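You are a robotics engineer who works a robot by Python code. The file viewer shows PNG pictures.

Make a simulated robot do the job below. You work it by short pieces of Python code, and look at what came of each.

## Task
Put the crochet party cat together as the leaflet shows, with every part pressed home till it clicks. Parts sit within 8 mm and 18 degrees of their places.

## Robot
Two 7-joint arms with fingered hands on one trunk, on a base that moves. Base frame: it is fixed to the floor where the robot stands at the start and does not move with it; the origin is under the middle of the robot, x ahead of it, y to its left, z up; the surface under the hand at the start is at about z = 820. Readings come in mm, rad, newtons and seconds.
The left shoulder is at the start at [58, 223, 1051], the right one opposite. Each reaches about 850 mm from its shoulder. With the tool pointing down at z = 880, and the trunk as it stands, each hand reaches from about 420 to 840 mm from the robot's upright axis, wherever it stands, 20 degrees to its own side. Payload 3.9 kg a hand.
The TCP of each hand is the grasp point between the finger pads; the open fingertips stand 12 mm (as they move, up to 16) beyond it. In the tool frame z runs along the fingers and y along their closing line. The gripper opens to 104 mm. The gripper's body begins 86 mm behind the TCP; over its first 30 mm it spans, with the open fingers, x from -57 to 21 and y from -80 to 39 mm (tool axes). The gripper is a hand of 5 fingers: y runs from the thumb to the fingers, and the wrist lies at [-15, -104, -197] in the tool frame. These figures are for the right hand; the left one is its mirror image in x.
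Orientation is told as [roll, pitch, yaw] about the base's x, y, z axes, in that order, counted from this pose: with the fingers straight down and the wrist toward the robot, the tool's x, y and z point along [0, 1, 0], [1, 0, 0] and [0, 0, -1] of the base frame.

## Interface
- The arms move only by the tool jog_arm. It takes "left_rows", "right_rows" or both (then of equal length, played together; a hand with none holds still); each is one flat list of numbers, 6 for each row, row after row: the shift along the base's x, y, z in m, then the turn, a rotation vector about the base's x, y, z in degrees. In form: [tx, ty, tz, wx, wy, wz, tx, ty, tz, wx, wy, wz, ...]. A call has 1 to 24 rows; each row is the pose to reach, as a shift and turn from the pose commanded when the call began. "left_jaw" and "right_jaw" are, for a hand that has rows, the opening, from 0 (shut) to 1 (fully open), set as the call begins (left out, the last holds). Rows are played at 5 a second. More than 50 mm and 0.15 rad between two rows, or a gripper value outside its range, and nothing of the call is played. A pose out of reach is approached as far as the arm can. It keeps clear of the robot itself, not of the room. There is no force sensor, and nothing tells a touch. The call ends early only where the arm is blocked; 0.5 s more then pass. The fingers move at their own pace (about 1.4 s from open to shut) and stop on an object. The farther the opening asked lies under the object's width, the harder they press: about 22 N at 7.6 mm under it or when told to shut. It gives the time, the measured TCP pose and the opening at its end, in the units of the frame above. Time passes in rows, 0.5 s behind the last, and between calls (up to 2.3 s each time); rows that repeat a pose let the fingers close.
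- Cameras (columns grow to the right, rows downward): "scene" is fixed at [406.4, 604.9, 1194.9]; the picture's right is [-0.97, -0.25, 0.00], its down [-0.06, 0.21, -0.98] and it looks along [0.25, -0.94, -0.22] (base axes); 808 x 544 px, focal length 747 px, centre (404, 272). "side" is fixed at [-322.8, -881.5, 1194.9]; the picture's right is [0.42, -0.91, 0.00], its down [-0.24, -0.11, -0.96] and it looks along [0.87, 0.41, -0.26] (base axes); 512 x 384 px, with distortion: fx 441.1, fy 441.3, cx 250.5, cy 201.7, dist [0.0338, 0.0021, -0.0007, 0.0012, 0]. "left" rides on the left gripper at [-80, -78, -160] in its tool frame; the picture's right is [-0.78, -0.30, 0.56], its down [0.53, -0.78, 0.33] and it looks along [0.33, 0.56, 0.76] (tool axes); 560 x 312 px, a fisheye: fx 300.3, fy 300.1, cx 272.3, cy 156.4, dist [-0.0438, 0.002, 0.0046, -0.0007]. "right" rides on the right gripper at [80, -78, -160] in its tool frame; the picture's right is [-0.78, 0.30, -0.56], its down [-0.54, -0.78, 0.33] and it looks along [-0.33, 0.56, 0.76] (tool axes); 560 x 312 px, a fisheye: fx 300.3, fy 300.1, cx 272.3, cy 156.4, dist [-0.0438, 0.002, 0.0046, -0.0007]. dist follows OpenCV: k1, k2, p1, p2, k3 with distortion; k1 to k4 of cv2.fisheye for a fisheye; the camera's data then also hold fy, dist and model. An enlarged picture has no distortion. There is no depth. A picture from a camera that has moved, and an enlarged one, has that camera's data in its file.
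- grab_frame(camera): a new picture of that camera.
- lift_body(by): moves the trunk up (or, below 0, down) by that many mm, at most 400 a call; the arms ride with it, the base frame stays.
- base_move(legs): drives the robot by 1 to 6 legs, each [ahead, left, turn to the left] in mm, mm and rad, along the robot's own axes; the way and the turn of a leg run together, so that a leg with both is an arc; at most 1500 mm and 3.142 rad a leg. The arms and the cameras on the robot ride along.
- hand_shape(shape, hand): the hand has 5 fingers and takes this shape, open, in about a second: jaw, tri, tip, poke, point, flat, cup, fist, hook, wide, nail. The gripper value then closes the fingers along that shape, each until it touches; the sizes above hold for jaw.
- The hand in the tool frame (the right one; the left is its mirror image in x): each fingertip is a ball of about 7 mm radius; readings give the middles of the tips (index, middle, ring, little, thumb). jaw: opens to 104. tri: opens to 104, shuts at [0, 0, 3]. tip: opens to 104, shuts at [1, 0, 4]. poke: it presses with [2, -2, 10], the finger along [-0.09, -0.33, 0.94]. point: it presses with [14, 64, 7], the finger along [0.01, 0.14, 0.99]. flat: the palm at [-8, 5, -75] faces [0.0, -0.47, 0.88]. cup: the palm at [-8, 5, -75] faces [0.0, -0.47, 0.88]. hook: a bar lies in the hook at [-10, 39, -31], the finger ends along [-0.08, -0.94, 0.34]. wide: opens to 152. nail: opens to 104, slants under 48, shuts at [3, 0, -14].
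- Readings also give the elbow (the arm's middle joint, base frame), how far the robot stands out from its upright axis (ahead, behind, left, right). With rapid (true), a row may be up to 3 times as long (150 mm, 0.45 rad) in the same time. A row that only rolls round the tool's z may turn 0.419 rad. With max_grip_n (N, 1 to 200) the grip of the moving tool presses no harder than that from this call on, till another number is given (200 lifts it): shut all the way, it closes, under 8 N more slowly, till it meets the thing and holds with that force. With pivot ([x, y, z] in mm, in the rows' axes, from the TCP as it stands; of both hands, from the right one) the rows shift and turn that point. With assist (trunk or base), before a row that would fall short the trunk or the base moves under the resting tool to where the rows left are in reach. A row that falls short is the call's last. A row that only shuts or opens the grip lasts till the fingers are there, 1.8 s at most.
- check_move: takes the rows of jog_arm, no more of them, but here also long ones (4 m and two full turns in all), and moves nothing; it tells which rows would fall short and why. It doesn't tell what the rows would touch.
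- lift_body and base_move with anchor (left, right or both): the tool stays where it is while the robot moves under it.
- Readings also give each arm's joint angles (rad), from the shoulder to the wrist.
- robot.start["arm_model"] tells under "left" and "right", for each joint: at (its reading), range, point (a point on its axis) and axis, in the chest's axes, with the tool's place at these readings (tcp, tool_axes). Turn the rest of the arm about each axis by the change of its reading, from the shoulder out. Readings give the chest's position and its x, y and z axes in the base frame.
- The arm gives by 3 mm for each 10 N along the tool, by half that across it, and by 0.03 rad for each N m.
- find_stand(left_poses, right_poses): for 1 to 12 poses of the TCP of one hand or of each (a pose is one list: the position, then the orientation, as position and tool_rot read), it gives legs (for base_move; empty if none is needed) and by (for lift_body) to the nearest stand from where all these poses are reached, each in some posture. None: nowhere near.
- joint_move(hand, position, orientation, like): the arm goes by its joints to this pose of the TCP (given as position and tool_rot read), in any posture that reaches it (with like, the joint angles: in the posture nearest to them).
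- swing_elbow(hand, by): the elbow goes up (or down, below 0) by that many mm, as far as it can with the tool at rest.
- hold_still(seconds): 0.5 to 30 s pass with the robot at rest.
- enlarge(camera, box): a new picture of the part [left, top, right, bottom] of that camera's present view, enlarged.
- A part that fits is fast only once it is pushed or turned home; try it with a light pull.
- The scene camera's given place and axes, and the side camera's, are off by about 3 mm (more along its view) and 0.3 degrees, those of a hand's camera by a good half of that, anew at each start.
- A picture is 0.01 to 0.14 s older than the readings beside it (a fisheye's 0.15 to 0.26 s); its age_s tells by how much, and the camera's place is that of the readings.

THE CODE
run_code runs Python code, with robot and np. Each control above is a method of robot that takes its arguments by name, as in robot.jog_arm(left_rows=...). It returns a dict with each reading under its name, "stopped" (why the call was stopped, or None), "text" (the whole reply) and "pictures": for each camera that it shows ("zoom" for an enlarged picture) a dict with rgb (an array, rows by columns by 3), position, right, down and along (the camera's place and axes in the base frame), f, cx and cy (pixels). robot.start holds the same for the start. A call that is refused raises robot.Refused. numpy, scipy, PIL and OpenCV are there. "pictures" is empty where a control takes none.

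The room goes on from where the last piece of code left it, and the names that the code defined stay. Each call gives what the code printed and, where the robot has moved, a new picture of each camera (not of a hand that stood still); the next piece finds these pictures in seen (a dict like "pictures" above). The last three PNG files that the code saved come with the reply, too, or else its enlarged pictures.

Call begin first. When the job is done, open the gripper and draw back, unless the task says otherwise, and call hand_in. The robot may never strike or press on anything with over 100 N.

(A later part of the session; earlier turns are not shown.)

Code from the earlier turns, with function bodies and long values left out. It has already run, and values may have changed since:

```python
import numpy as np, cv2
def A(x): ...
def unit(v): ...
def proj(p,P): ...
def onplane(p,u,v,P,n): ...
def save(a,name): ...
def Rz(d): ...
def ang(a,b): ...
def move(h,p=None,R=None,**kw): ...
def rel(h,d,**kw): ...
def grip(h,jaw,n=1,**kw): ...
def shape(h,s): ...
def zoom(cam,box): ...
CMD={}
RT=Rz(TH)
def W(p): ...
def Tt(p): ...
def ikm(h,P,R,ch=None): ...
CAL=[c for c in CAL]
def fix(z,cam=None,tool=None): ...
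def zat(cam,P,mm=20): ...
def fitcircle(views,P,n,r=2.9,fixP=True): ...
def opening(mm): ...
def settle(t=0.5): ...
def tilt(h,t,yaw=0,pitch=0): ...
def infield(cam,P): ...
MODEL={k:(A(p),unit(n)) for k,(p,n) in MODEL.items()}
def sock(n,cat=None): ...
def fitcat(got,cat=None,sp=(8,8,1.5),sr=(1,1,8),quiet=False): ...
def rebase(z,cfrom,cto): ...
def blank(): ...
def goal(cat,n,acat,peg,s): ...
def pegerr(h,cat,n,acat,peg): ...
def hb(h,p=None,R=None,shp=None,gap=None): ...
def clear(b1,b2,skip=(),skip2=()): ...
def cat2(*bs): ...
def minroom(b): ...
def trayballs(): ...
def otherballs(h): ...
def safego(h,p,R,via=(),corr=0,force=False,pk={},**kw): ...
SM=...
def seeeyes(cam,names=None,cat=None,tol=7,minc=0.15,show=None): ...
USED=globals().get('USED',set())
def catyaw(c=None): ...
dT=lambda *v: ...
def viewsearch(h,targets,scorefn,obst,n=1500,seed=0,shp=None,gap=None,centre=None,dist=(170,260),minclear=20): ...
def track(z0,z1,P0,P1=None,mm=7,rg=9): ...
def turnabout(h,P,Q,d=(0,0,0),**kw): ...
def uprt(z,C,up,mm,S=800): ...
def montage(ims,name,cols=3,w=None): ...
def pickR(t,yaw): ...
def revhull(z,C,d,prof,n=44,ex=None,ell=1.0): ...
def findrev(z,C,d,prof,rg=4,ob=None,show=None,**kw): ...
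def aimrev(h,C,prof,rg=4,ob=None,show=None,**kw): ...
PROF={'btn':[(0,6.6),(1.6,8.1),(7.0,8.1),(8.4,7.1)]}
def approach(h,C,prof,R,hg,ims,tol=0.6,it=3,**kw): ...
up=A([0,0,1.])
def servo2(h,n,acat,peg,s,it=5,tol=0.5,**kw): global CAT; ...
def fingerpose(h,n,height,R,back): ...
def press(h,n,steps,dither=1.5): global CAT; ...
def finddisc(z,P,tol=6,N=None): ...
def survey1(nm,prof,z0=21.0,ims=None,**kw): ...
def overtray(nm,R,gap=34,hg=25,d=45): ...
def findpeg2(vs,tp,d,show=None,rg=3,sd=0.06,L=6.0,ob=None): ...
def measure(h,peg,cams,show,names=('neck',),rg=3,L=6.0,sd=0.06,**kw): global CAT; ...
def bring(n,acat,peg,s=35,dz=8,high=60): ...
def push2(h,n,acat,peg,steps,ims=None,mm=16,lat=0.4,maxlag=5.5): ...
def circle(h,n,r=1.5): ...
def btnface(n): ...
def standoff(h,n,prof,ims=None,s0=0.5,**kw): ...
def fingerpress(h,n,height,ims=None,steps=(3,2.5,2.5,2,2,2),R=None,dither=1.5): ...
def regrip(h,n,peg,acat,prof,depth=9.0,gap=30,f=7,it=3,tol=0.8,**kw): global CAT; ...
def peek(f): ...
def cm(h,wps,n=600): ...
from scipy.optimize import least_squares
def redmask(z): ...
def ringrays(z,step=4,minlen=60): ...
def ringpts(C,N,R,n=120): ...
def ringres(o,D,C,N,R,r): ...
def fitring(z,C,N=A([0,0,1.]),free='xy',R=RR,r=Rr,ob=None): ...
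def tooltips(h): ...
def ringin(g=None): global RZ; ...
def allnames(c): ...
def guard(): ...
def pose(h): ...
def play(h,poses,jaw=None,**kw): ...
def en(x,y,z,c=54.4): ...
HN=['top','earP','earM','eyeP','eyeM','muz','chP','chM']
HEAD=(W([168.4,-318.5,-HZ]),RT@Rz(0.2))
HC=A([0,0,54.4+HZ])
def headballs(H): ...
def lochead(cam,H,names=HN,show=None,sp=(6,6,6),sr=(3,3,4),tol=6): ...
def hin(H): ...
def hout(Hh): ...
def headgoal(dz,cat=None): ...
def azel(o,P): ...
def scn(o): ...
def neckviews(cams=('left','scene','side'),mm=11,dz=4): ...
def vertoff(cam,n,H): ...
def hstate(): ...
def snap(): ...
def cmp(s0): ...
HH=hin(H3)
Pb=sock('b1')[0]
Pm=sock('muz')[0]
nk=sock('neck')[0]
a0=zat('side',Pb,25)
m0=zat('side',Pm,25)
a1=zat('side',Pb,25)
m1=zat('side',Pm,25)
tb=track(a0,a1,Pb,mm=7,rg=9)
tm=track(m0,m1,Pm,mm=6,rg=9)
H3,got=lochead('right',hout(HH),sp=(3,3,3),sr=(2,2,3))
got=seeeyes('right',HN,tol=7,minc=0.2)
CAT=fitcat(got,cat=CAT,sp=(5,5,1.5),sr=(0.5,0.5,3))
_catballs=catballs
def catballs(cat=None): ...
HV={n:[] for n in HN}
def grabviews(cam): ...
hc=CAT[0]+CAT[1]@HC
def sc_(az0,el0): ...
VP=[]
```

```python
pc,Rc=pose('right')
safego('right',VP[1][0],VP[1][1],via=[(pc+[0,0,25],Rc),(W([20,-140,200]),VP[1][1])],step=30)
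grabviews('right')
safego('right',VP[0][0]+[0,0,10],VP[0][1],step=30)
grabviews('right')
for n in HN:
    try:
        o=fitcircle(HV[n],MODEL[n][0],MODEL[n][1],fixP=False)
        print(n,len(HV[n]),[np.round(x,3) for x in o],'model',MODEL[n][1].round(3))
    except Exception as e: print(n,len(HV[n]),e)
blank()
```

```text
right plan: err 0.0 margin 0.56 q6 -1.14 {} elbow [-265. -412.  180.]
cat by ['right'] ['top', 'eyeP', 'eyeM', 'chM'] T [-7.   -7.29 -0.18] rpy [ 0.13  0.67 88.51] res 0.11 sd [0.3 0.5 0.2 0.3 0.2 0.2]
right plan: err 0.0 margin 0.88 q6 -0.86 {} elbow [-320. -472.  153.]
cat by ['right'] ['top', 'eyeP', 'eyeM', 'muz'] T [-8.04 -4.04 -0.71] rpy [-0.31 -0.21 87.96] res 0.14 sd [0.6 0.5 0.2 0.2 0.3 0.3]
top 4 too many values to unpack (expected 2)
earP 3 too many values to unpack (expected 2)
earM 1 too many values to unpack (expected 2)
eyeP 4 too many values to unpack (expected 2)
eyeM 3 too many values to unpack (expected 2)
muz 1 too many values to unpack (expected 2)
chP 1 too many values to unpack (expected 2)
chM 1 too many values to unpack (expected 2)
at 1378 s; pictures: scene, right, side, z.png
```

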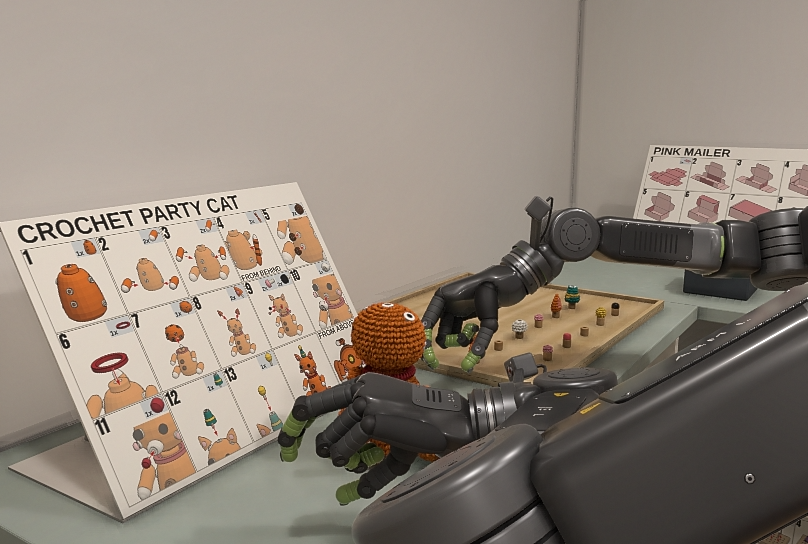

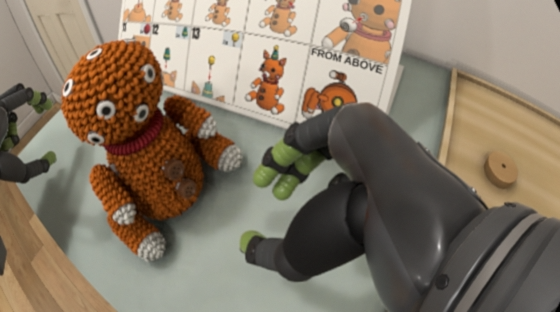

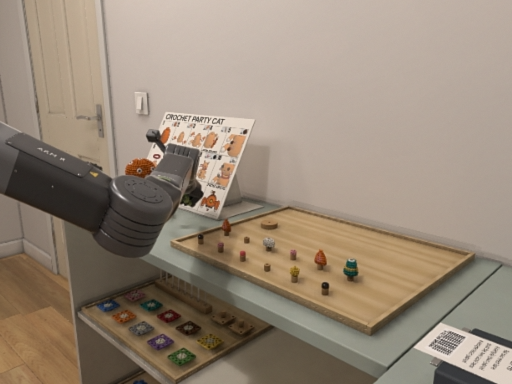

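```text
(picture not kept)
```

```python
for n in HN:
    try:
        o=fitcircle([(z,proj(z,MODEL[n][0])) for z in HV[n]],MODEL[n][0],MODEL[n][1],fixP=False)
        print(n,len(HV[n]),[np.round(x,3) for x in o],'model',MODEL[n][1].round(3))
    except Exception as e: print(n,len(HV[n]),e)
ims=[]
for n in HN:
    try:
        z=zat('right',sock(n)[0],9); ims.append(cv2.resize(z['rgb'],(400,400)))
    except Exception as e: print(n,e)
montage(ims,'a.png',4)
print(type(CAL),len(CAL),[type(x) for x in CAL[0]] if isinstance(CAL[0],(list,tuple)) else CAL[0].keys())
```

```text
top 4 [array([-0.  ,  0.03,  1.  ]), np.float64(3.363), np.int64(4), np.float64(0.083)] model [0. 0. 1.]
earP 3 [array([-0.02,  0.54,  0.84]), np.float64(3.198), np.int64(3), np.float64(0.057)] model [0.   0.58 0.81]
earM 1 [array([-0.01, -0.5 ,  0.87]), np.float64(3.473), np.int64(1), np.float64(0.057)] model [ 0.   -0.58  0.81]
eyeP 4 [array([-0.89,  0.43,  0.15]), np.float64(3.309), np.int64(4), np.float64(0.094)] model [-0.89  0.41  0.22]
eyeM 3 [array([-0.93, -0.35,  0.13]), np.float64(3.186), np.int64(3), np.float64(0.123)] model [-0.89 -0.41  0.22]
muz 1 [array([-0.99,  0.01, -0.13]), np.float64(3.535), np.int64(1), np.float64(0.051)] model [-0.94  0.   -0.35]
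chP 1 [array([-0.65,  0.74, -0.17]), np.float64(3.273), np.int64(1), np.float64(0.045)] model [-0.58  0.72 -0.36]
chM 1 [array([-0.6 , -0.78, -0.18]), np.float64(3.628), np.int64(1), np.float64(0.047)] model [-0.58 -0.72 -0.36]
<class 'list'> 147 [<class 'str'>, <class 'dict'>, <class 'str'>, <class 'numpy.ndarray'>, <class 'NoneType'>]
at 1378 s; pictures: a.png
```

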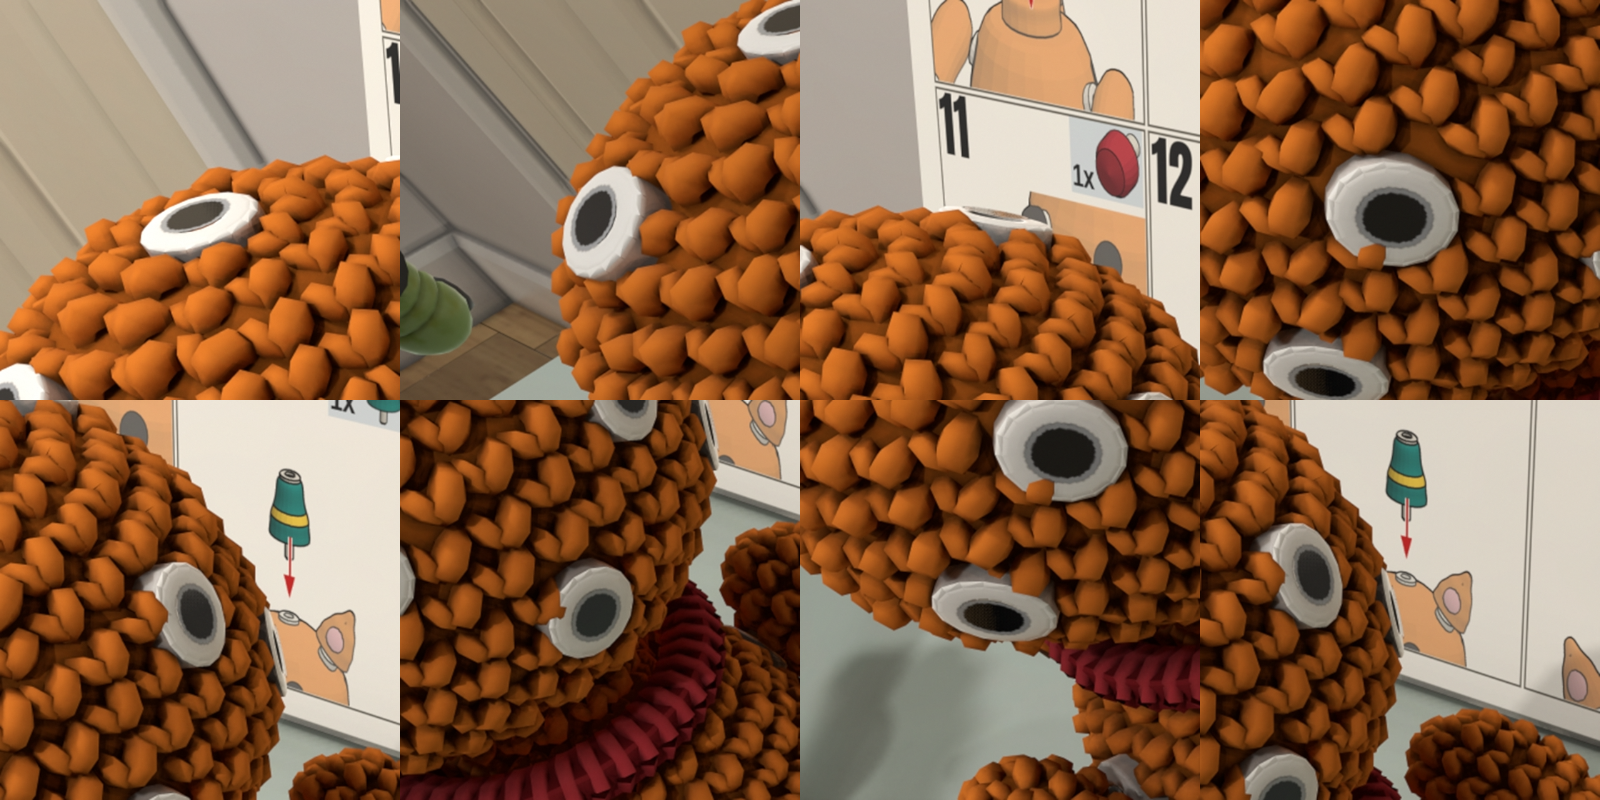

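```python
from scipy.ndimage import map_coordinates, gaussian_filter
I0=(np.zeros(3),np.eye(3))
def edgefit(z,P,N):
    g=gaussian_filter(z['rgb'].astype(float)@[0.2,0.3,0.5],0.8)
    th=np.linspace(0,2*np.pi,48,endpoint=False); o=A(z['position'])
    N=unit(N); P=A(P).copy(); v=unit(P-o); a1=unit(np.cross(v,[0.1,0.2,1])); a2=np.cross(v,a1); r=3.65
    for it in range(4):
        e1=unit(np.cross(N,v)); e2=np.cross(N,e1)
        rr=np.arange(3.05,4.6,0.03) if it else np.arange(2.9,4.8,0.03)
        X=P+rr[None,:,None]*(np.cos(th)[:,None,None]*e1+np.sin(th)[:,None,None]*e2)
        uv=proj(z,X.reshape(-1,3)); I=map_coordinates(g,[uv[:,1],uv[:,0]],order=1).reshape(len(th),-1)
        dI=np.gradient(I,axis=1); k=dI.argmax(1); Q=X[np.arange(len(th)),k]
        D=Q-o; D/=np.linalg.norm(D,axis=1)[:,None]
        def f_(x):
            n=unit(N+x[0]*e1+x[1]*e2); c=P+x[2]*a1+x[3]*a2
            t=((c-o)@n)/(D@n); return np.linalg.norm(o+D*t[:,None]-c,axis=1)-x[4]
        s_=least_squares(f_,[0,0,0,0,r],loss='cauchy',f_scale=0.06)
        x=s_.x; N=unit(N+x[0]*e1+x[1]*e2); P=P+x[2]*a1+x[3]*a2; r=x[4]
    return N,r,np.median(abs(s_.fun)),float(np.degrees(np.arccos(-v@N)))
pri=dict(top=[0,0,1],ear=[0,.54,.84],eye=[-.9,.41,.15],muz=[-.99,0,-.15],ch=[-.62,.76,-.17])
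allv={n:list(HV[n]) for n in HN}
for n in HN:
    if infield('right',sock(n)[0]): allv[n].append(rebase(zat('right',sock(n)[0],9),CAT,I0))
for cam,z,n,uv,_ in CAL:
    if n in HN and cam in('left','right'):
        zz=rebase(fix(z,cam) if False else z,HEAD,I0); zz=dict(zz); zz['uv']=uv; allv[n].append(zz)
est={}
for n in HN:
    key=n.rstrip('PM'); sg=-1 if n.endswith('M') else 1
    for z in allv[n]:
        N=unit(A(pri[key])*[1,sg,1]); P=MODEL[n][0]
        try:
            uv=z.get('uv'); 
            if uv is None: uv=finddisc(z,P,3)
            if uv is None: continue
            P=onplane(z,uv[0],uv[1],P,unit(P-A(z['position'])))
            N,r,e,ob=edgefit(z,P,N)
        except Exception as ex: continue
        if 3.3<r<4.0 and e<0.06 and 25<ob<72: est.setdefault(key,[]).append((N*[1,sg,1],r,e,ob))
for k,v in est.items():
    Ns_=A([x[0] for x in v]); print(k,len(v),np.median(Ns_,0).round(3),Ns_.std(0).round(3),'r',np.median([x[1] for x in v]).round(2))
blank()
```

```text
at 1378 s; pictures: z.png
```

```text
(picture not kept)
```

```python
for n in ['eyeP','muz','earP']:
    key=n.rstrip('PM')
    for z in allv[n][:8]:
        N=unit(A(pri[key])); P=MODEL[n][0]
        uv=z.get('uv')
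        if uv is None: uv=finddisc(z,P,3)
        print(n,z.get('cam'),uv,proj(z,P))
        if uv is None: continue
        try:
            P=onplane(z,uv[0],uv[1],P,unit(P-A(z['position'])))
            print(edgefit(z,P,N))
        except Exception as ex: print('err',ex)
```

```text
eyeP right None [283.47 276.11]
eyeP side [259.61 190.63] [259.51 190.53]
(array([-0.89,  0.46,  0.04]), np.float64(3.0506201281506997), np.float64(0.0014397817049538464), 8.915154295934107)
eyeP right None [290.93 278.45]
eyeP right [273.16 305.81] [274.07 305.19]
(array([-0.91,  0.4 ,  0.1 ]), np.float64(3.054069681035045), np.float64(0.005521858891494036), 26.810123429227787)
eyeP right [271.02 305.47] [286.94 284.48]
(array([-0.91,  0.41,  0.1 ]), np.float64(3.0552849449140758), np.float64(0.006039921741884724), 26.97360425321348)
eyeP right [207.39 280.72] [204.41 278.6 ]
err 'rgb'
eyeP right [182.28 260.  ] [168.22 268.01]
err 'rgb'
eyeP right [193.79 207.65] [195.62 212.14]
err 'rgb'
muz right None [274.86 299.43]
muz right None [283.9  282.67]
muz right [279.98 402.19] [277.49 400.49]
err 'rgb'
muz right [235.13 379.78] [222.62 388.47]
err 'rgb'
muz right [197.07 361.86] [198.62 366.31]
err 'rgb'
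muz right [225.35 407.53] [218.8  408.72]
err 'rgb'
muz right [238.64 399.84] [252.17 412.54]
err 'rgb'
muz right [303.06 410.41] [290.17 421.41]
err 'rgb'
earP right [281.47 278.11] [281.74 277.85]
(array([-0.13,  0.62,  0.77]), np.float64(3.2221861133858485), np.float64(0.029708716467283125), 22.00255714411982)
earP side None [259.19 190.42]
earP scene None [405.49 265.03]
earP right None [291.76 286.57]
earP left [ 65.7  303.24] [ 67.79 281.28]
err 'rgb'
earP right [261.67 127.17] [258.67 124.51]
err 'rgb'
earP right [253.47  61.76] [239.64  67.87]
err 'rgb'
earP right [234.41  78.75] [228.39  77.65]
err 'rgb'
at 1378 s; pictures: none, as the robot has not moved
```

```python
def edgefit(z,P,N,lo=2.45,hi=3.4):
    g=np.log(gaussian_filter(z['rgb'].astype(float)@[0.2,0.3,0.5],0.8)+25)
    th=np.linspace(0,2*np.pi,48,endpoint=False); o=A(z['position'])
    N=unit(N); P=A(P).copy(); v=unit(P-o); a1=unit(np.cross(v,[0.1,0.2,1])); a2=np.cross(v,a1); r=2.95
    for it in range(5):
        e1=unit(np.cross(N,v)); e2=np.cross(N,e1)
        rr=np.arange(lo,hi,0.02) if it>1 else np.arange(lo-0.6,hi,0.03)
        X=P+rr[None,:,None]*(np.cos(th)[:,None,None]*e1+np.sin(th)[:,None,None]*e2)
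        uv=proj(z,X.reshape(-1,3)); I=map_coordinates(g,[uv[:,1],uv[:,0]],order=1).reshape(len(th),-1)
        dI=np.gradient(I,axis=1); k=dI.argmax(1); Q=X[np.arange(len(th)),k]
        D=Q-o; D/=np.linalg.norm(D,axis=1)[:,None]
        def f_(x):
            n=unit(N+x[0]*e1+x[1]*e2); c=P+x[2]*a1+x[3]*a2
            t=((c-o)@n)/(D@n); return np.linalg.norm(o+D*t[:,None]-c,axis=1)-x[4]
        s_=least_squares(f_,[0,0,0,0,r],loss='cauchy',f_scale=0.06)
        x=s_.x; N=unit(N+x[0]*e1+x[1]*e2); P=P+x[2]*a1+x[3]*a2; r=x[4]
    return N,r,np.median(abs(s_.fun)),float(np.degrees(np.arccos(-v@N))),P
for n in HN:
    key=n.rstrip('PM'); sg=-1 if n.endswith('M') else 1
    for z in allv[n]:
        if 'rgb' not in z: continue
        N=unit(A(pri[key])*[1,sg,1]); P=MODEL[n][0]
        try:
            uv=finddisc(z,P,3,N)
            if uv is not None: P=onplane(z,uv[0],uv[1],P,unit(P-A(z['position'])))
            N,r,e,ob,_=edgefit(z,P,N)
        except Exception as ex: continue
        if ob<80: print(n,z.get('cam'),(N*[1,sg,1]).round(3),'r %.2f e %.3f ob %.0f'%(r,e,ob))
```

```text
top right [0.02 0.02 1.  ] r 2.86 e 0.038 ob 34
top scene [0.01 0.01 1.  ] r 2.92 e 0.069 ob 74
top right [ 0.01 -0.    1.  ] r 2.92 e 0.033 ob 68
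top right [ 0.01 -0.01  1.  ] r 2.93 e 0.029 ob 70
top right [0.01 0.   1.  ] r 2.96 e 0.030 ob 70
earP right [0.06 0.5  0.86] r 2.90 e 0.035 ob 25
earP side [-0.01  0.52  0.85] r 2.79 e 0.132 ob 67
earP scene [-0.02  0.52  0.86] r 2.90 e 0.046 ob 59
earP right [0.02 0.52 0.85] r 2.96 e 0.026 ob 66
earM right [-0.01  0.51  0.86] r 2.91 e 0.060 ob 66
eyeP right [-0.9   0.42  0.11] r 2.96 e 0.036 ob 65
eyeP side [-0.87  0.49 -0.  ] r 2.87 e 0.045 ob 11
eyeP right [-0.91  0.41  0.11] r 2.84 e 0.038 ob 56
eyeP right [-0.92  0.4   0.08] r 2.92 e 0.033 ob 28
eyeP right [-0.91  0.4   0.07] r 2.94 e 0.030 ob 28
eyeM side [-0.92  0.35  0.15] r 2.77 e 0.046 ob 50
eyeM right [-0.91  0.41  0.07] r 2.87 e 0.035 ob 29
eyeM right [-0.91  0.41  0.12] r 2.90 e 0.041 ob 53
eyeM right [-0.91  0.4   0.12] r 2.92 e 0.028 ob 53
muz right [-0.99  0.01 -0.16] r 2.94 e 0.031 ob 49
muz right [-0.99  0.01 -0.16] r 2.94 e 0.039 ob 49
chP side [-0.66  0.73 -0.19] r 2.77 e 0.026 ob 30
chP right [-0.63  0.76 -0.18] r 2.89 e 0.051 ob 59
chM right [-0.63  0.76 -0.18] r 2.90 e 0.036 ob 57
chM right [-0.49 -0.59  0.64] r 3.12 e 0.179 ob 19
at 1378 s; pictures: none, as the robot has not moved
```

```python
for n in HN:
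    key=n.rstrip('PM'); sg=-1 if n.endswith('M') else 1
    N=dict(top=[0,0,1],ear=[0,.52,.854],eye=[-.906,.41,.105],muz=[-.987,0,-.16],ch=[-.63,.757,-.18])[key]
    MODEL[n]=(MODEL[n][0],unit(A(N)*[1,sg,1]))
save(zoom('right',[235,40,305,120])['rgb'],'a.png')
save(zoom('right',[295,55,375,125])['rgb'],'b.png')
save(zoom('right',[310,0,400,65])['rgb'],'c.png')
```

```text
at 1378 s; pictures: a.png, b.png, c.png
```

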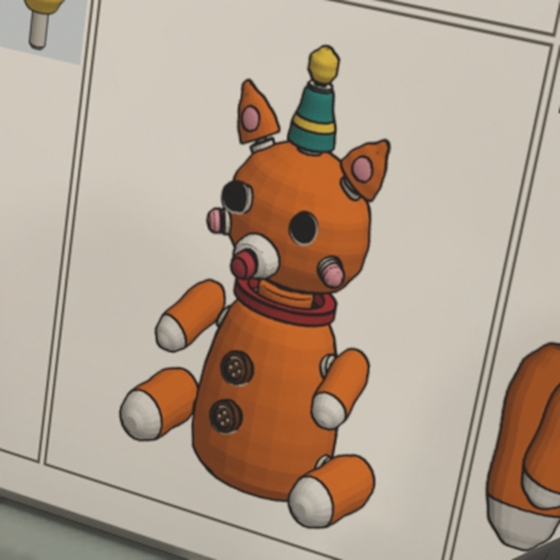

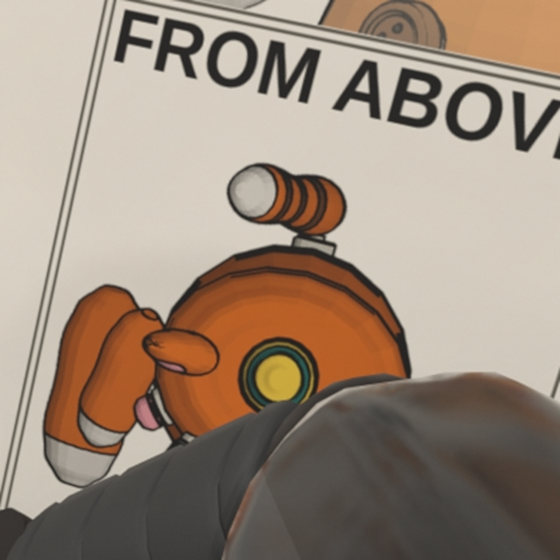

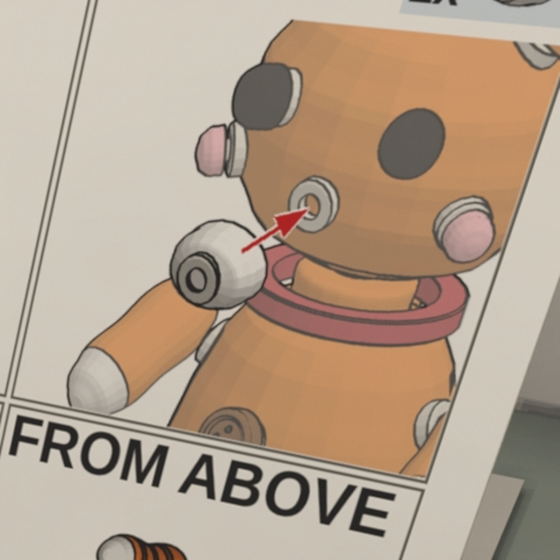

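```python
print(SM); print(PROF)
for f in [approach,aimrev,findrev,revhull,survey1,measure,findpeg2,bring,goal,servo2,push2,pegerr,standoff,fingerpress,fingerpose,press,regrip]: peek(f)
```

```text
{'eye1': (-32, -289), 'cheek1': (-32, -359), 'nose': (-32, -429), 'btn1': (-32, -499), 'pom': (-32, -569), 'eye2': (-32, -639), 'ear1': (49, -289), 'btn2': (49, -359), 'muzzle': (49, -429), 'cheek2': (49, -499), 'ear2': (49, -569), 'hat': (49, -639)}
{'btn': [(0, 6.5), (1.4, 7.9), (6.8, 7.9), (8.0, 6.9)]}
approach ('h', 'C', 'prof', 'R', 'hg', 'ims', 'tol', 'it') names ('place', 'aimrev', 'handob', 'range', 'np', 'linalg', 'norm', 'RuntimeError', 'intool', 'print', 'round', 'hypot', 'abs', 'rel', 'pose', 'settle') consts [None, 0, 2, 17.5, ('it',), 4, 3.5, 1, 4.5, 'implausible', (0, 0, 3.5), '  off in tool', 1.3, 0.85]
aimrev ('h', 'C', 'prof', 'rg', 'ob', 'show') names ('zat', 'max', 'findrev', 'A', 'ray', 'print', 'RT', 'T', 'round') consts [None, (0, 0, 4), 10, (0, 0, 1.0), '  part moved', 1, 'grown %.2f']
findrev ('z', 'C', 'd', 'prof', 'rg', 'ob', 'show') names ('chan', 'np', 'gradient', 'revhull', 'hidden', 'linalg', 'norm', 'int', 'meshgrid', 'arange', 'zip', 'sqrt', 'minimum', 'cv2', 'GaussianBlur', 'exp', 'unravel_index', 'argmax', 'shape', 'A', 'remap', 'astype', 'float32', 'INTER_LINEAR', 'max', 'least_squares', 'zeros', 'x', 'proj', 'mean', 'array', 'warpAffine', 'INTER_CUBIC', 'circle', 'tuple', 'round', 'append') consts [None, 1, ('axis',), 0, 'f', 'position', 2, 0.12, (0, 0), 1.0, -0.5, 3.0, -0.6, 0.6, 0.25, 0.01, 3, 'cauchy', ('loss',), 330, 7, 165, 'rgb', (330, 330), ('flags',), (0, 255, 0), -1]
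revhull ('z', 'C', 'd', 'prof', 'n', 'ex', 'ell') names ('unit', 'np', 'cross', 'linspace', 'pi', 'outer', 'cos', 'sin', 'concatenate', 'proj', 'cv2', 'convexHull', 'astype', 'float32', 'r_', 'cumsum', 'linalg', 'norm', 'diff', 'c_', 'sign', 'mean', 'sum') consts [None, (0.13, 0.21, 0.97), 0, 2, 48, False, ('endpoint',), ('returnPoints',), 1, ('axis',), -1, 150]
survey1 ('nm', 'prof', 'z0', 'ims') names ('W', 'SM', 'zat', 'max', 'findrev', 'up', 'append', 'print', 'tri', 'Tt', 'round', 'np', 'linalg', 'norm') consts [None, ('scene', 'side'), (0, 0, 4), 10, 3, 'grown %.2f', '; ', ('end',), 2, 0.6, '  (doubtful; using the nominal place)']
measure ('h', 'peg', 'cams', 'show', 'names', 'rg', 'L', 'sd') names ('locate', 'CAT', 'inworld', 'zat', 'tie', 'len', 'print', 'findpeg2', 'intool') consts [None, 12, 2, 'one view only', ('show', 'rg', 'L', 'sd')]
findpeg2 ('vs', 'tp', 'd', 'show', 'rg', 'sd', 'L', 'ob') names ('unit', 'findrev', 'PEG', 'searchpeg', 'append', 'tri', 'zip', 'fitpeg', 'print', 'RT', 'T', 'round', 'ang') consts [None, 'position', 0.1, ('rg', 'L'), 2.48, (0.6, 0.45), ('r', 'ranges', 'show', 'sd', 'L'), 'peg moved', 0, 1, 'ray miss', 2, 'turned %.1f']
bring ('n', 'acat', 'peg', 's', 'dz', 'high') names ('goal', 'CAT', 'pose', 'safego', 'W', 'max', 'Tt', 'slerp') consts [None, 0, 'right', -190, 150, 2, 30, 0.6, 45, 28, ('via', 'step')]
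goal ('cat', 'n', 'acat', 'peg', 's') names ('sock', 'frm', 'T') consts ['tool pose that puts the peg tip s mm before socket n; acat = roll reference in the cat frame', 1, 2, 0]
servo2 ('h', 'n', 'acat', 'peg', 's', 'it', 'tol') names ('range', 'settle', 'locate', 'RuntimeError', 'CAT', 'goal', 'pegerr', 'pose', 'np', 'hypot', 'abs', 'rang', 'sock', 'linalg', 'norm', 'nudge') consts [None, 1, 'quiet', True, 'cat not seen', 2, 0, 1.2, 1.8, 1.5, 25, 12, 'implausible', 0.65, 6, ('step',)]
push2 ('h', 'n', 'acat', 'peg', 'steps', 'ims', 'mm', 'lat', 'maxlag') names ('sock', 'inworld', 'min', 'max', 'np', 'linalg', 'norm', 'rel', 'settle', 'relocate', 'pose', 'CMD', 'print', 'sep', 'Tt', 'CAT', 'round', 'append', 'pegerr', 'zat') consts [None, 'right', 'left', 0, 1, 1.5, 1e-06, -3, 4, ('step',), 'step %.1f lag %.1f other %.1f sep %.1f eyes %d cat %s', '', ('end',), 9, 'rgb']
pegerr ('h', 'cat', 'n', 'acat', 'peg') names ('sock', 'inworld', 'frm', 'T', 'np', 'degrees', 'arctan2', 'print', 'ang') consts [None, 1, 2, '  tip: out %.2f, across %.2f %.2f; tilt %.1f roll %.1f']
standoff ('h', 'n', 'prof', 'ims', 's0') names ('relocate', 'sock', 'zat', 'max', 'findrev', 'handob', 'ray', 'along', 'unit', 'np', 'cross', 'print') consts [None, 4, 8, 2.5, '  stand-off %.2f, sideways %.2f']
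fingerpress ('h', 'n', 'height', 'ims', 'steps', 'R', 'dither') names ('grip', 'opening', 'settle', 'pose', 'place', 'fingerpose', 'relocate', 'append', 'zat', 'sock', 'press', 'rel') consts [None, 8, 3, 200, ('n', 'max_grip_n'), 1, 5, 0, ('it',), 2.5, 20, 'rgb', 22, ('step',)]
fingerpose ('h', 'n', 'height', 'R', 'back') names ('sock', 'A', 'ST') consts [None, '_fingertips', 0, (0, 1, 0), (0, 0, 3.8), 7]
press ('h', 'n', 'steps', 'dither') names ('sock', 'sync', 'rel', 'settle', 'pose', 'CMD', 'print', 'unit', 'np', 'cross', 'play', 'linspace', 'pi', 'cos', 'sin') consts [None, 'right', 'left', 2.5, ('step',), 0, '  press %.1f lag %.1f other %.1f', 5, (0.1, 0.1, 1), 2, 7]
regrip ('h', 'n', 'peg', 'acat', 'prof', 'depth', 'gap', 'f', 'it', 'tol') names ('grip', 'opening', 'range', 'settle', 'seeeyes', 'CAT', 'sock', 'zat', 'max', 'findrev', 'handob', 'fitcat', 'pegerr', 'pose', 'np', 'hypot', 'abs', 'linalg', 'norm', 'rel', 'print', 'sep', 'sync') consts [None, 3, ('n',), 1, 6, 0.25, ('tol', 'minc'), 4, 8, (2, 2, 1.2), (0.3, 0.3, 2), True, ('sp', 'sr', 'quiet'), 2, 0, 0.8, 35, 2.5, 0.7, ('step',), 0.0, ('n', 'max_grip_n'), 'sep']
at 1378 s; pictures: none, as the robot has not moved
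```

```python
rel('right',dT(0,-40,60))
shape('right','tip')
Rk=pickR(0,0)
overtray('ear1',Rk,34,25)
E1=W([SM['ear1'][0],SM['ear1'][1],21.0])
montage([uprt(zat(c,E1+[0,0,10],28),E1+[0,0,10],A([0,0,1.]),22,S=600)['rgb'] for c in ['right','side','scene']],'a.png',3)
```

```text
right plan: err 0.0 margin 0.71 q6 -0.92 {'tray': (16.4, 'f0t', 'ear1')} elbow [-288. -497.  239.]
at 1385 s; pictures: scene, right, side, a.png
```

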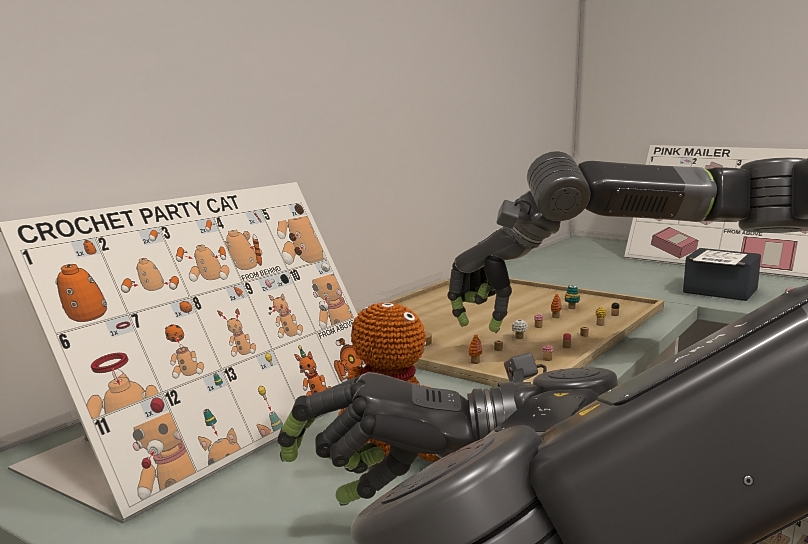

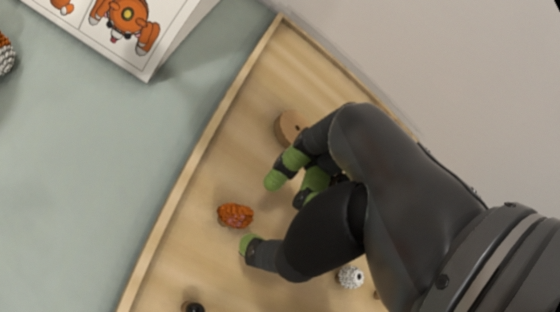

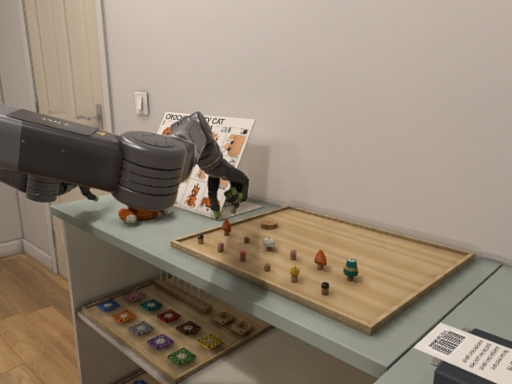

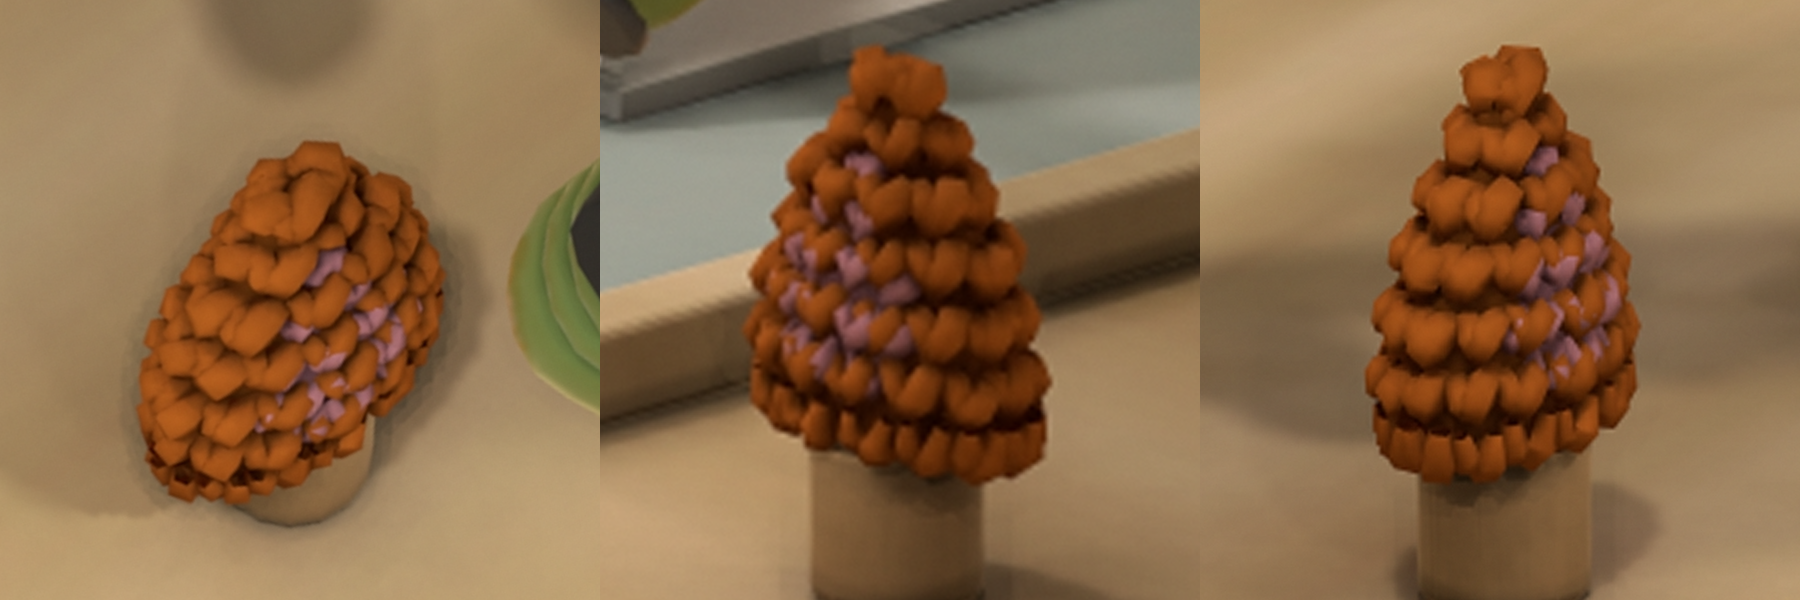

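```python
def earmask(z,P,r=24):
    a=z['rgb'].astype(float); R_,G_,B_=a[...,0],a[...,1],a[...,2]
    m=(((B_<0.36*R_)&(G_<0.58*R_)&(R_>18))|((B_>G_*1.05)&(R_>G_*1.25)&(R_>40))).astype(np.uint8)
    m=cv2.morphologyEx(m,cv2.MORPH_OPEN,np.ones((3,3),np.uint8)); m=cv2.morphologyEx(m,cv2.MORPH_CLOSE,np.ones((7,7),np.uint8))
    n,lab=cv2.connectedComponents(m); u,v=proj(z,P).round().astype(int)
    l=np.bincount(lab[max(0,v-25):v+25,max(0,u-25):u+25].ravel(),minlength=n); l[0]=0
    return (lab==l.argmax()).astype(np.uint8)
SH=[(0,0.97),(5,1.0),(9,0.97),(13.5,0.9),(17.5,0.75),(22,0.58),(25,0.38),(29,0.25)]
def ellpts(C,d,ex,prof,ell,n=36):
    ex=unit(ex-d*(ex@d)); ey=np.cross(d,ex); t=np.linspace(0,2*np.pi,n,endpoint=False)
    return np.vstack([C+h*d+r*(np.cos(t)[:,None]*ex+ell*np.sin(t)[:,None]*ey) for h,r in prof])
DIRS=np.c_[np.cos(np.linspace(0,2*np.pi,40,endpoint=False)),np.sin(np.linspace(0,2*np.pi,40,endpoint=False))]
def support(z,m):
    v,u=np.nonzero(m); h=cv2.convexHull(np.c_[u,v].astype(np.int32))[:,0]; return (h@DIRS.T).max(0)
def fitear(vs,C,show=None,free=True,a=13.7,ell=0.6):
    S=[support(z,earmask(z,C+[0,0,12])) for z in vs]; sc=[z['f']/np.linalg.norm(A(z['position'])-C) for z in vs]
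    def f_(x):
        out=[]
        aa,el=(x[1],x[2]) if free else (a,ell)
        P=ellpts(C,up,RT@Rz(x[0])@[0,1,0],[(h,r*aa) for h,r in SH],el)
        for i,z in enumerate(vs):
            uv=proj(z,P)+x[3+2*i:5+2*i]*sc[i]; out.append(((uv@DIRS.T).max(0)-S[i])/sc[i])
        return np.concatenate(out+[[(x[1]-a)*1e-3,(x[2]-ell)*1e-3]])
    s_=least_squares(f_,[0,a,ell]+[0]*2*len(vs),loss='soft_l1',f_scale=0.4)
    print('ear yaw %.1f a %.2f ell %.2f'%tuple(s_.x[:3]),'shifts',s_.x[3:].round(1),'res %.2f'%np.std(s_.fun))
    return s_.x
vs=[zat(c,E1+[0,0,12],24) for c in ['right','side','scene']]
x=fitear(vs,E1)
E2=W([49,-569,21.0])
vs2=[zat(c,E2+[0,0,12],24) for c in ['side','scene']]
x2=fitear(vs2,E2,free=False,a=x[1],ell=x[2])
montage([z['rgb']*(0.4+0.6*earmask(z,E1+[0,0,12])[...,None]) for z in vs] and [(z['rgb']*(0.4+0.6*earmask(z,E1+[0,0,12])[...,None])).astype(np.uint8) for z in vs]+[z['rgb'] for z in vs2],'a.png',3)
```

```text
ear yaw 0.1 a 13.68 ell 0.58 shifts [-1.2 -0.3 -0.2  0.2  0.4  0.1] res 0.25
ear yaw 0.8 a 13.68 ell 0.58 shifts [-0.1 -0.5 -0.1 -0.4] res 0.26
at 1385 s; pictures: a.png
```

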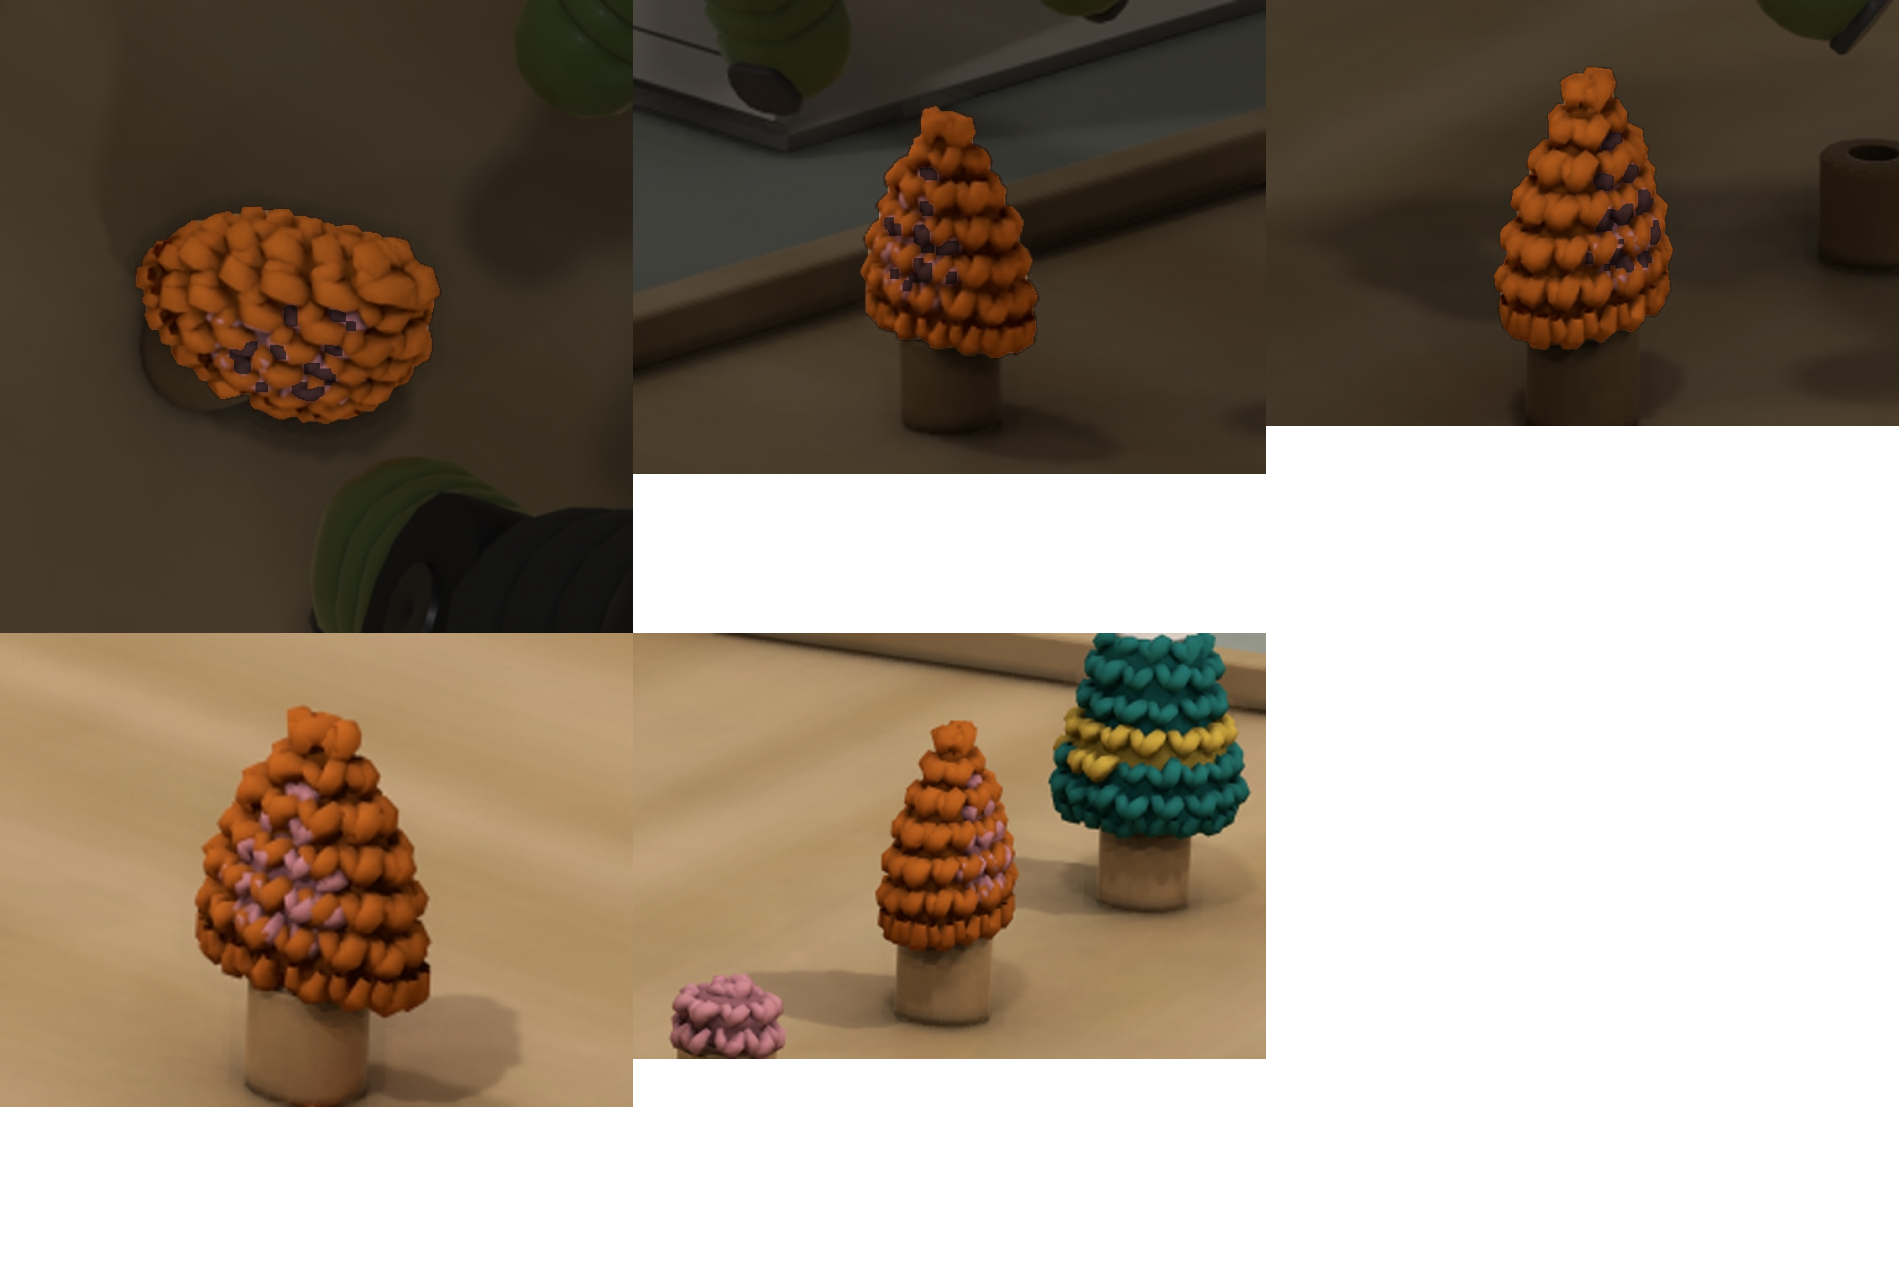

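```python
PROF['ear']=[(h,r*13.68) for h,r in SH]; EK=dict(ex=dT(0,1,0),ell=0.58)
def holdhead(t,dyaw=0,off=(2,0,-2),cat=None,pitch=0):
    cat=cat or CAT
    R=tilt('left',t,catyaw(cat)-90+dyaw,pitch); return cat[0]+cat[1]@(HC+A(off))-R@[0,0,3.5],R
def earpose(n,t,hg=11,s=0,cat=None):
    cat=cat or CAT
    P,N=sock(n,cat); fx=cat[1]@[1,0,0]
    Q=np.c_[fx,np.cross(N,fx),N]@RT.T
    R=Q@pickR(t,0); return P+N*(hg+s)-R@[0,0,3.5],R
for t in (50,60,70,80):
    pL,RL=holdhead(t); bL=hb('left',pL,RL,'tri',76); o=ikm('left',pL,RL)
    print('L',t,'marg %.2f'%o['marg'],o['q'].round(2),Tt(o['elbow']).round(),clear(hb('left',pL,RL,'tri',96),catballs()),clear(bL,catballs(),skip=('f0t','f1t','tht')))
    for n,ts in [('earP',(0,15,30)),('earM',(-35,-20,-5))]:
        print('   ',n,[(tt_,clear(hb('right',*earpose(n,tt_),'tip',26),bL)) for tt_ in ts])
for n,ts in [('earP',(-15,0,15,30)),('earM',(-35,-20,-5))]:
    for tt_ in ts:
        p_,R_=earpose(n,tt_); o=ikm('right',p_,R_); o2=ikm('right',E1+[0,0,11],pickR(tt_,0)); o3=ikm('right',E2+[0,0,11],pickR(tt_,0))
        print(n,tt_,'marg %.2f'%o['marg'],o['q'].round(2),clear(hb('right',p_,R_,'tip',15),catballs()),'pick marg %.2f %.2f'%(o2['marg'],o3['marg']))
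```

```text
L 50 marg 0.77 [ 0.89  0.68 -0.78  1.74  1.14 -0.86  1.  ] [-332.  348.  164.] (4.0, 'f2', 'head') (3.7, 'th', 'head')
    earP [(0, (-2.4, 'f0', 'th')), (15, (-3.8, 'f0', 'th')), (30, (-5.1, 'f0', 'th'))]
    earM [(-35, (-11.0, 'f0', 'f0')), (-20, (-8.4, 'f0', 'f0')), (-5, (-6.5, 'f0', 'f0'))]
L 60 marg 0.81 [ 0.76  0.64 -0.66  1.71  1.26 -0.77  0.88] [-351.  340.  136.] (4.3, 'f2', 'head') (3.3, 'th', 'head')
    earP [(0, (6.8, 'f0', 'th')), (15, (5.2, 'f0', 'th')), (30, (3.5, 'f0', 'th'))]
    earM [(-35, (-3.3, 'f0', 'f0')), (-20, (-0.2, 'f0', 'f0')), (-5, (2.4, 'f0', 'f0'))]
L 70 marg 0.85 [ 0.63  0.56 -0.5   1.66  1.41 -0.75  0.71] [-369.  319.  103.] (4.8, 'f2', 'head') (3.4, 'th', 'head')
    earP [(0, (13.7, 'f0t', 'th')), (15, (13.7, 'f0t', 'th')), (30, (12.0, 'f0', 'th'))]
    earM [(-35, (4.1, 'f0', 'f0')), (-20, (7.6, 'f0', 'f0')), (-5, (10.4, 'f0t', 'f0'))]
L 80 marg 0.83 [ 0.52  0.43 -0.34  1.6   1.54 -0.77  0.55] [-385.  284.   71.] (5.3, 'f2', 'head') (3.8, 'th', 'head')
    earP [(0, (18.7, 'f0t', 'th')), (15, (18.7, 'f0t', 'th')), (30, (18.7, 'f0t', 'th'))]
    earM [(-35, (10.8, 'f0', 'f0')), (-20, (14.5, 'f0', 'f0')), (-5, (14.6, 'f0t', 'f0'))]
earP -15 marg 0.70 [ 1.44  0.29 -1.2   1.53  1.37 -1.17 -0.45] (6.9, 'f0t', 'head') pick marg 1.00 0.78
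earP 0 marg 0.75 [ 1.41  0.35 -1.25  1.74  1.07 -1.08 -0.34] (6.9, 'f0t', 'head') pick marg 0.82 1.02
earP 15 marg 0.61 [ 1.31  0.37 -1.26  1.9   0.7  -1.08 -0.28] (6.9, 'f0t', 'head') pick marg 0.64 1.02
earP 30 marg 0.51 [ 1.09  0.35 -1.18  2.    0.31 -1.09 -0.38] (6.9, 'f0t', 'head') pick marg 0.47 0.93
earM -35 marg 0.07 [ 1.38 -0.03 -0.79  0.43  1.95 -1.94 -0.35] (6.9, 'f0t', 'head') pick marg 1.13 0.22
earM -20 marg 0.12 [ 1.44 -0.05 -0.86  0.43  1.85 -1.89 -0.55] (6.9, 'f0t', 'head') pick marg 1.04 0.67
earM -5 marg 0.00 [ 1.61 -0.22 -0.8   0.03  1.59 -1.81 -0.93] (6.9, 'f0t', 'head') pick marg 0.88 0.95
at 1385 s; pictures: none, as the robot has not moved
```

```python
def catat(X,Y,yaw): return (W([X,Y,Tt(CAT[0])[2]]),RT@Rz(yaw))
for X,Y,yw in [(-7,-4,88),(-7,-4,70),(-7,-4,55),(-30,-15,70),(-30,-15,55),(-30,-15,40)]:
    c=catat(X,Y,yw); s_=''
    for t in (70,80):
        pL,RL=holdhead(t,cat=c); o=ikm('left',pL,RL); s_+=' L%d %.2f room %.0f'%(t,o['marg'],minroom(hb('left',pL,RL,'tri',76)))
    for n,ts in [('earP',(-30,-15,0)),('earM',(-35,-20))]:
        for tt_ in ts:
            p_,R_=earpose(n,tt_,cat=c); o=ikm('right',p_,R_); s_+=' | %s %d %.2f'%(n,tt_,o['marg'])
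    print(X,Y,yw,s_)
```

```text
-7 -4 88  L70 0.86 room 97 L80 0.83 room 87 | earP -30 0.61 | earP -15 0.70 | earP 0 0.75 | earM -35 0.07 | earM -20 0.12
-7 -4 70  L70 0.81 room 97 L80 0.73 room 87 | earP -30 0.64 | earP -15 0.66 | earP 0 0.66 | earM -35 0.00 | earM -20 0.00
-7 -4 55  L70 0.58 room 87 L80 0.52 room 82 | earP -30 0.63 | earP -15 0.60 | earP 0 0.55 | earM -35 0.00 | earM -20 0.14
-30 -15 70  L70 0.85 room 97 L80 0.76 room 87 | earP -30 0.70 | earP -15 0.72 | earP 0 0.66 | earM -35 0.00 | earM -20 0.02
-30 -15 55  L70 0.64 room 97 L80 0.58 room 87 | earP -30 0.69 | earP -15 0.65 | earP 0 0.59 | earM -35 0.09 | earM -20 0.47
-30 -15 40  L70 0.34 room 96 L80 0.25 room 84 | earP -30 0.65 | earP -15 0.56 | earP 0 0.46 | earM -35 0.61 | earM -20 0.69
at 1385 s; pictures: none, as the robot has not moved
```

```python
pL,RL=holdhead(78); bL=hb('left',pL,RL,'tri',76)
for n,ts in [('earP',(0,15,25,35)),('earM',(20,35,45,55))]:
    for tt_ in ts:
        p_,R_=earpose(n,tt_); o=ikm('right',p_,R_); o2=ikm('right',E1+[0,0,11],pickR(tt_,0)); o3=ikm('right',E2+[0,0,11],pickR(tt_,0))
        cam=p_+R_@[80,-78,-160]; bR=hb('right',p_,R_,'tip',15)
        print(n,tt_,'marg %.2f'%o['marg'],o['q'].round(2),clear(bR,bL),'pick marg %.2f %.2f'%(o2['marg'],o3['marg']),'cam',np.round(azel(cam,sock(n)[0])),'off-axis %.0f'%ang(cam-sock(n)[0],sock(n)[1]),
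          clear(hb('right',E1+[0,0,11]-pickR(tt_,0)@[0,0,3.5],pickR(tt_,0),'tip',34),trayballs(),skip2=('ear1',)),clear(hb('right',E2+[0,0,11]-pickR(tt_,0)@[0,0,3.5],pickR(tt_,0),'tip',34),trayballs(),skip2=('ear2',)))
```

```text
earP 0 marg 0.75 [ 1.41  0.35 -1.25  1.74  1.07 -1.08 -0.34] (19.3, 'f0t', 'th') pick marg 0.82 1.02 cam [204.  31. 207.] off-axis 33 (37.6, 'th', 'eye1') (24.9, 'f3', 'hat')
earP 15 marg 0.61 [ 1.31  0.37 -1.26  1.9   0.7  -1.08 -0.28] (19.3, 'f0t', 'th') pick marg 0.64 1.02 cam [202.  18. 206.] off-axis 44 (37.6, 'th', 'eye1') (33.8, 'th', 'pom')
earP 25 marg 0.54 [ 1.18  0.36 -1.21  1.98  0.44 -1.1  -0.33] (19.3, 'f0t', 'th') pick marg 0.52 0.97 cam [201.   9. 205.] off-axis 52 (37.5, 'th', 'eye1') (33.8, 'th', 'pom')
earP 35 marg 0.49 [ 1.01  0.33 -1.15  2.02  0.19 -1.08 -0.44] (18.4, 'f0', 'th') pick marg 0.42 0.89 cam [201.   1. 203.] off-axis 61 (37.3, 'th', 'eye1') (33.9, 'th', 'pom')
earM 20 marg 0.16 [ 1.6  -0.22 -0.66  0.19  1.33 -1.58 -1.07] (14.0, 'f0t', 'f0') pick marg 0.58 1.00 cam [241.  65. 205.] off-axis 48 (37.5, 'th', 'eye1') (33.8, 'th', 'pom')
earM 35 marg 0.52 [ 1.68  0.12 -1.55  0.89 -1.12  1.13  2.28] (14.0, 'f0t', 'f0') pick marg 0.42 0.89 cam [221.  56. 203.] off-axis 61 (37.3, 'th', 'eye1') (33.9, 'th', 'pom')
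earM 45 marg 0.61 [ 1.7   0.21 -1.58  1.13 -1.27  0.96  2.38] (14.0, 'f0t', 'f0') pick marg 0.34 0.82 cam [213.  48. 202.] off-axis 70 (37.1, 'th', 'eye1') (34.0, 'th', 'pom')
earM 55 marg 0.63 [ 1.42  0.22 -1.15  1.32  1.29 -1.12 -0.66] (14.0, 'f0t', 'f0') pick marg 0.41 0.78 cam [209.  39. 200.] off-axis 79 (36.8, 'th', 'eye1') (11.2, 'cam', 'cheek1')
at 1385 s; pictures: none, as the robot has not moved
```

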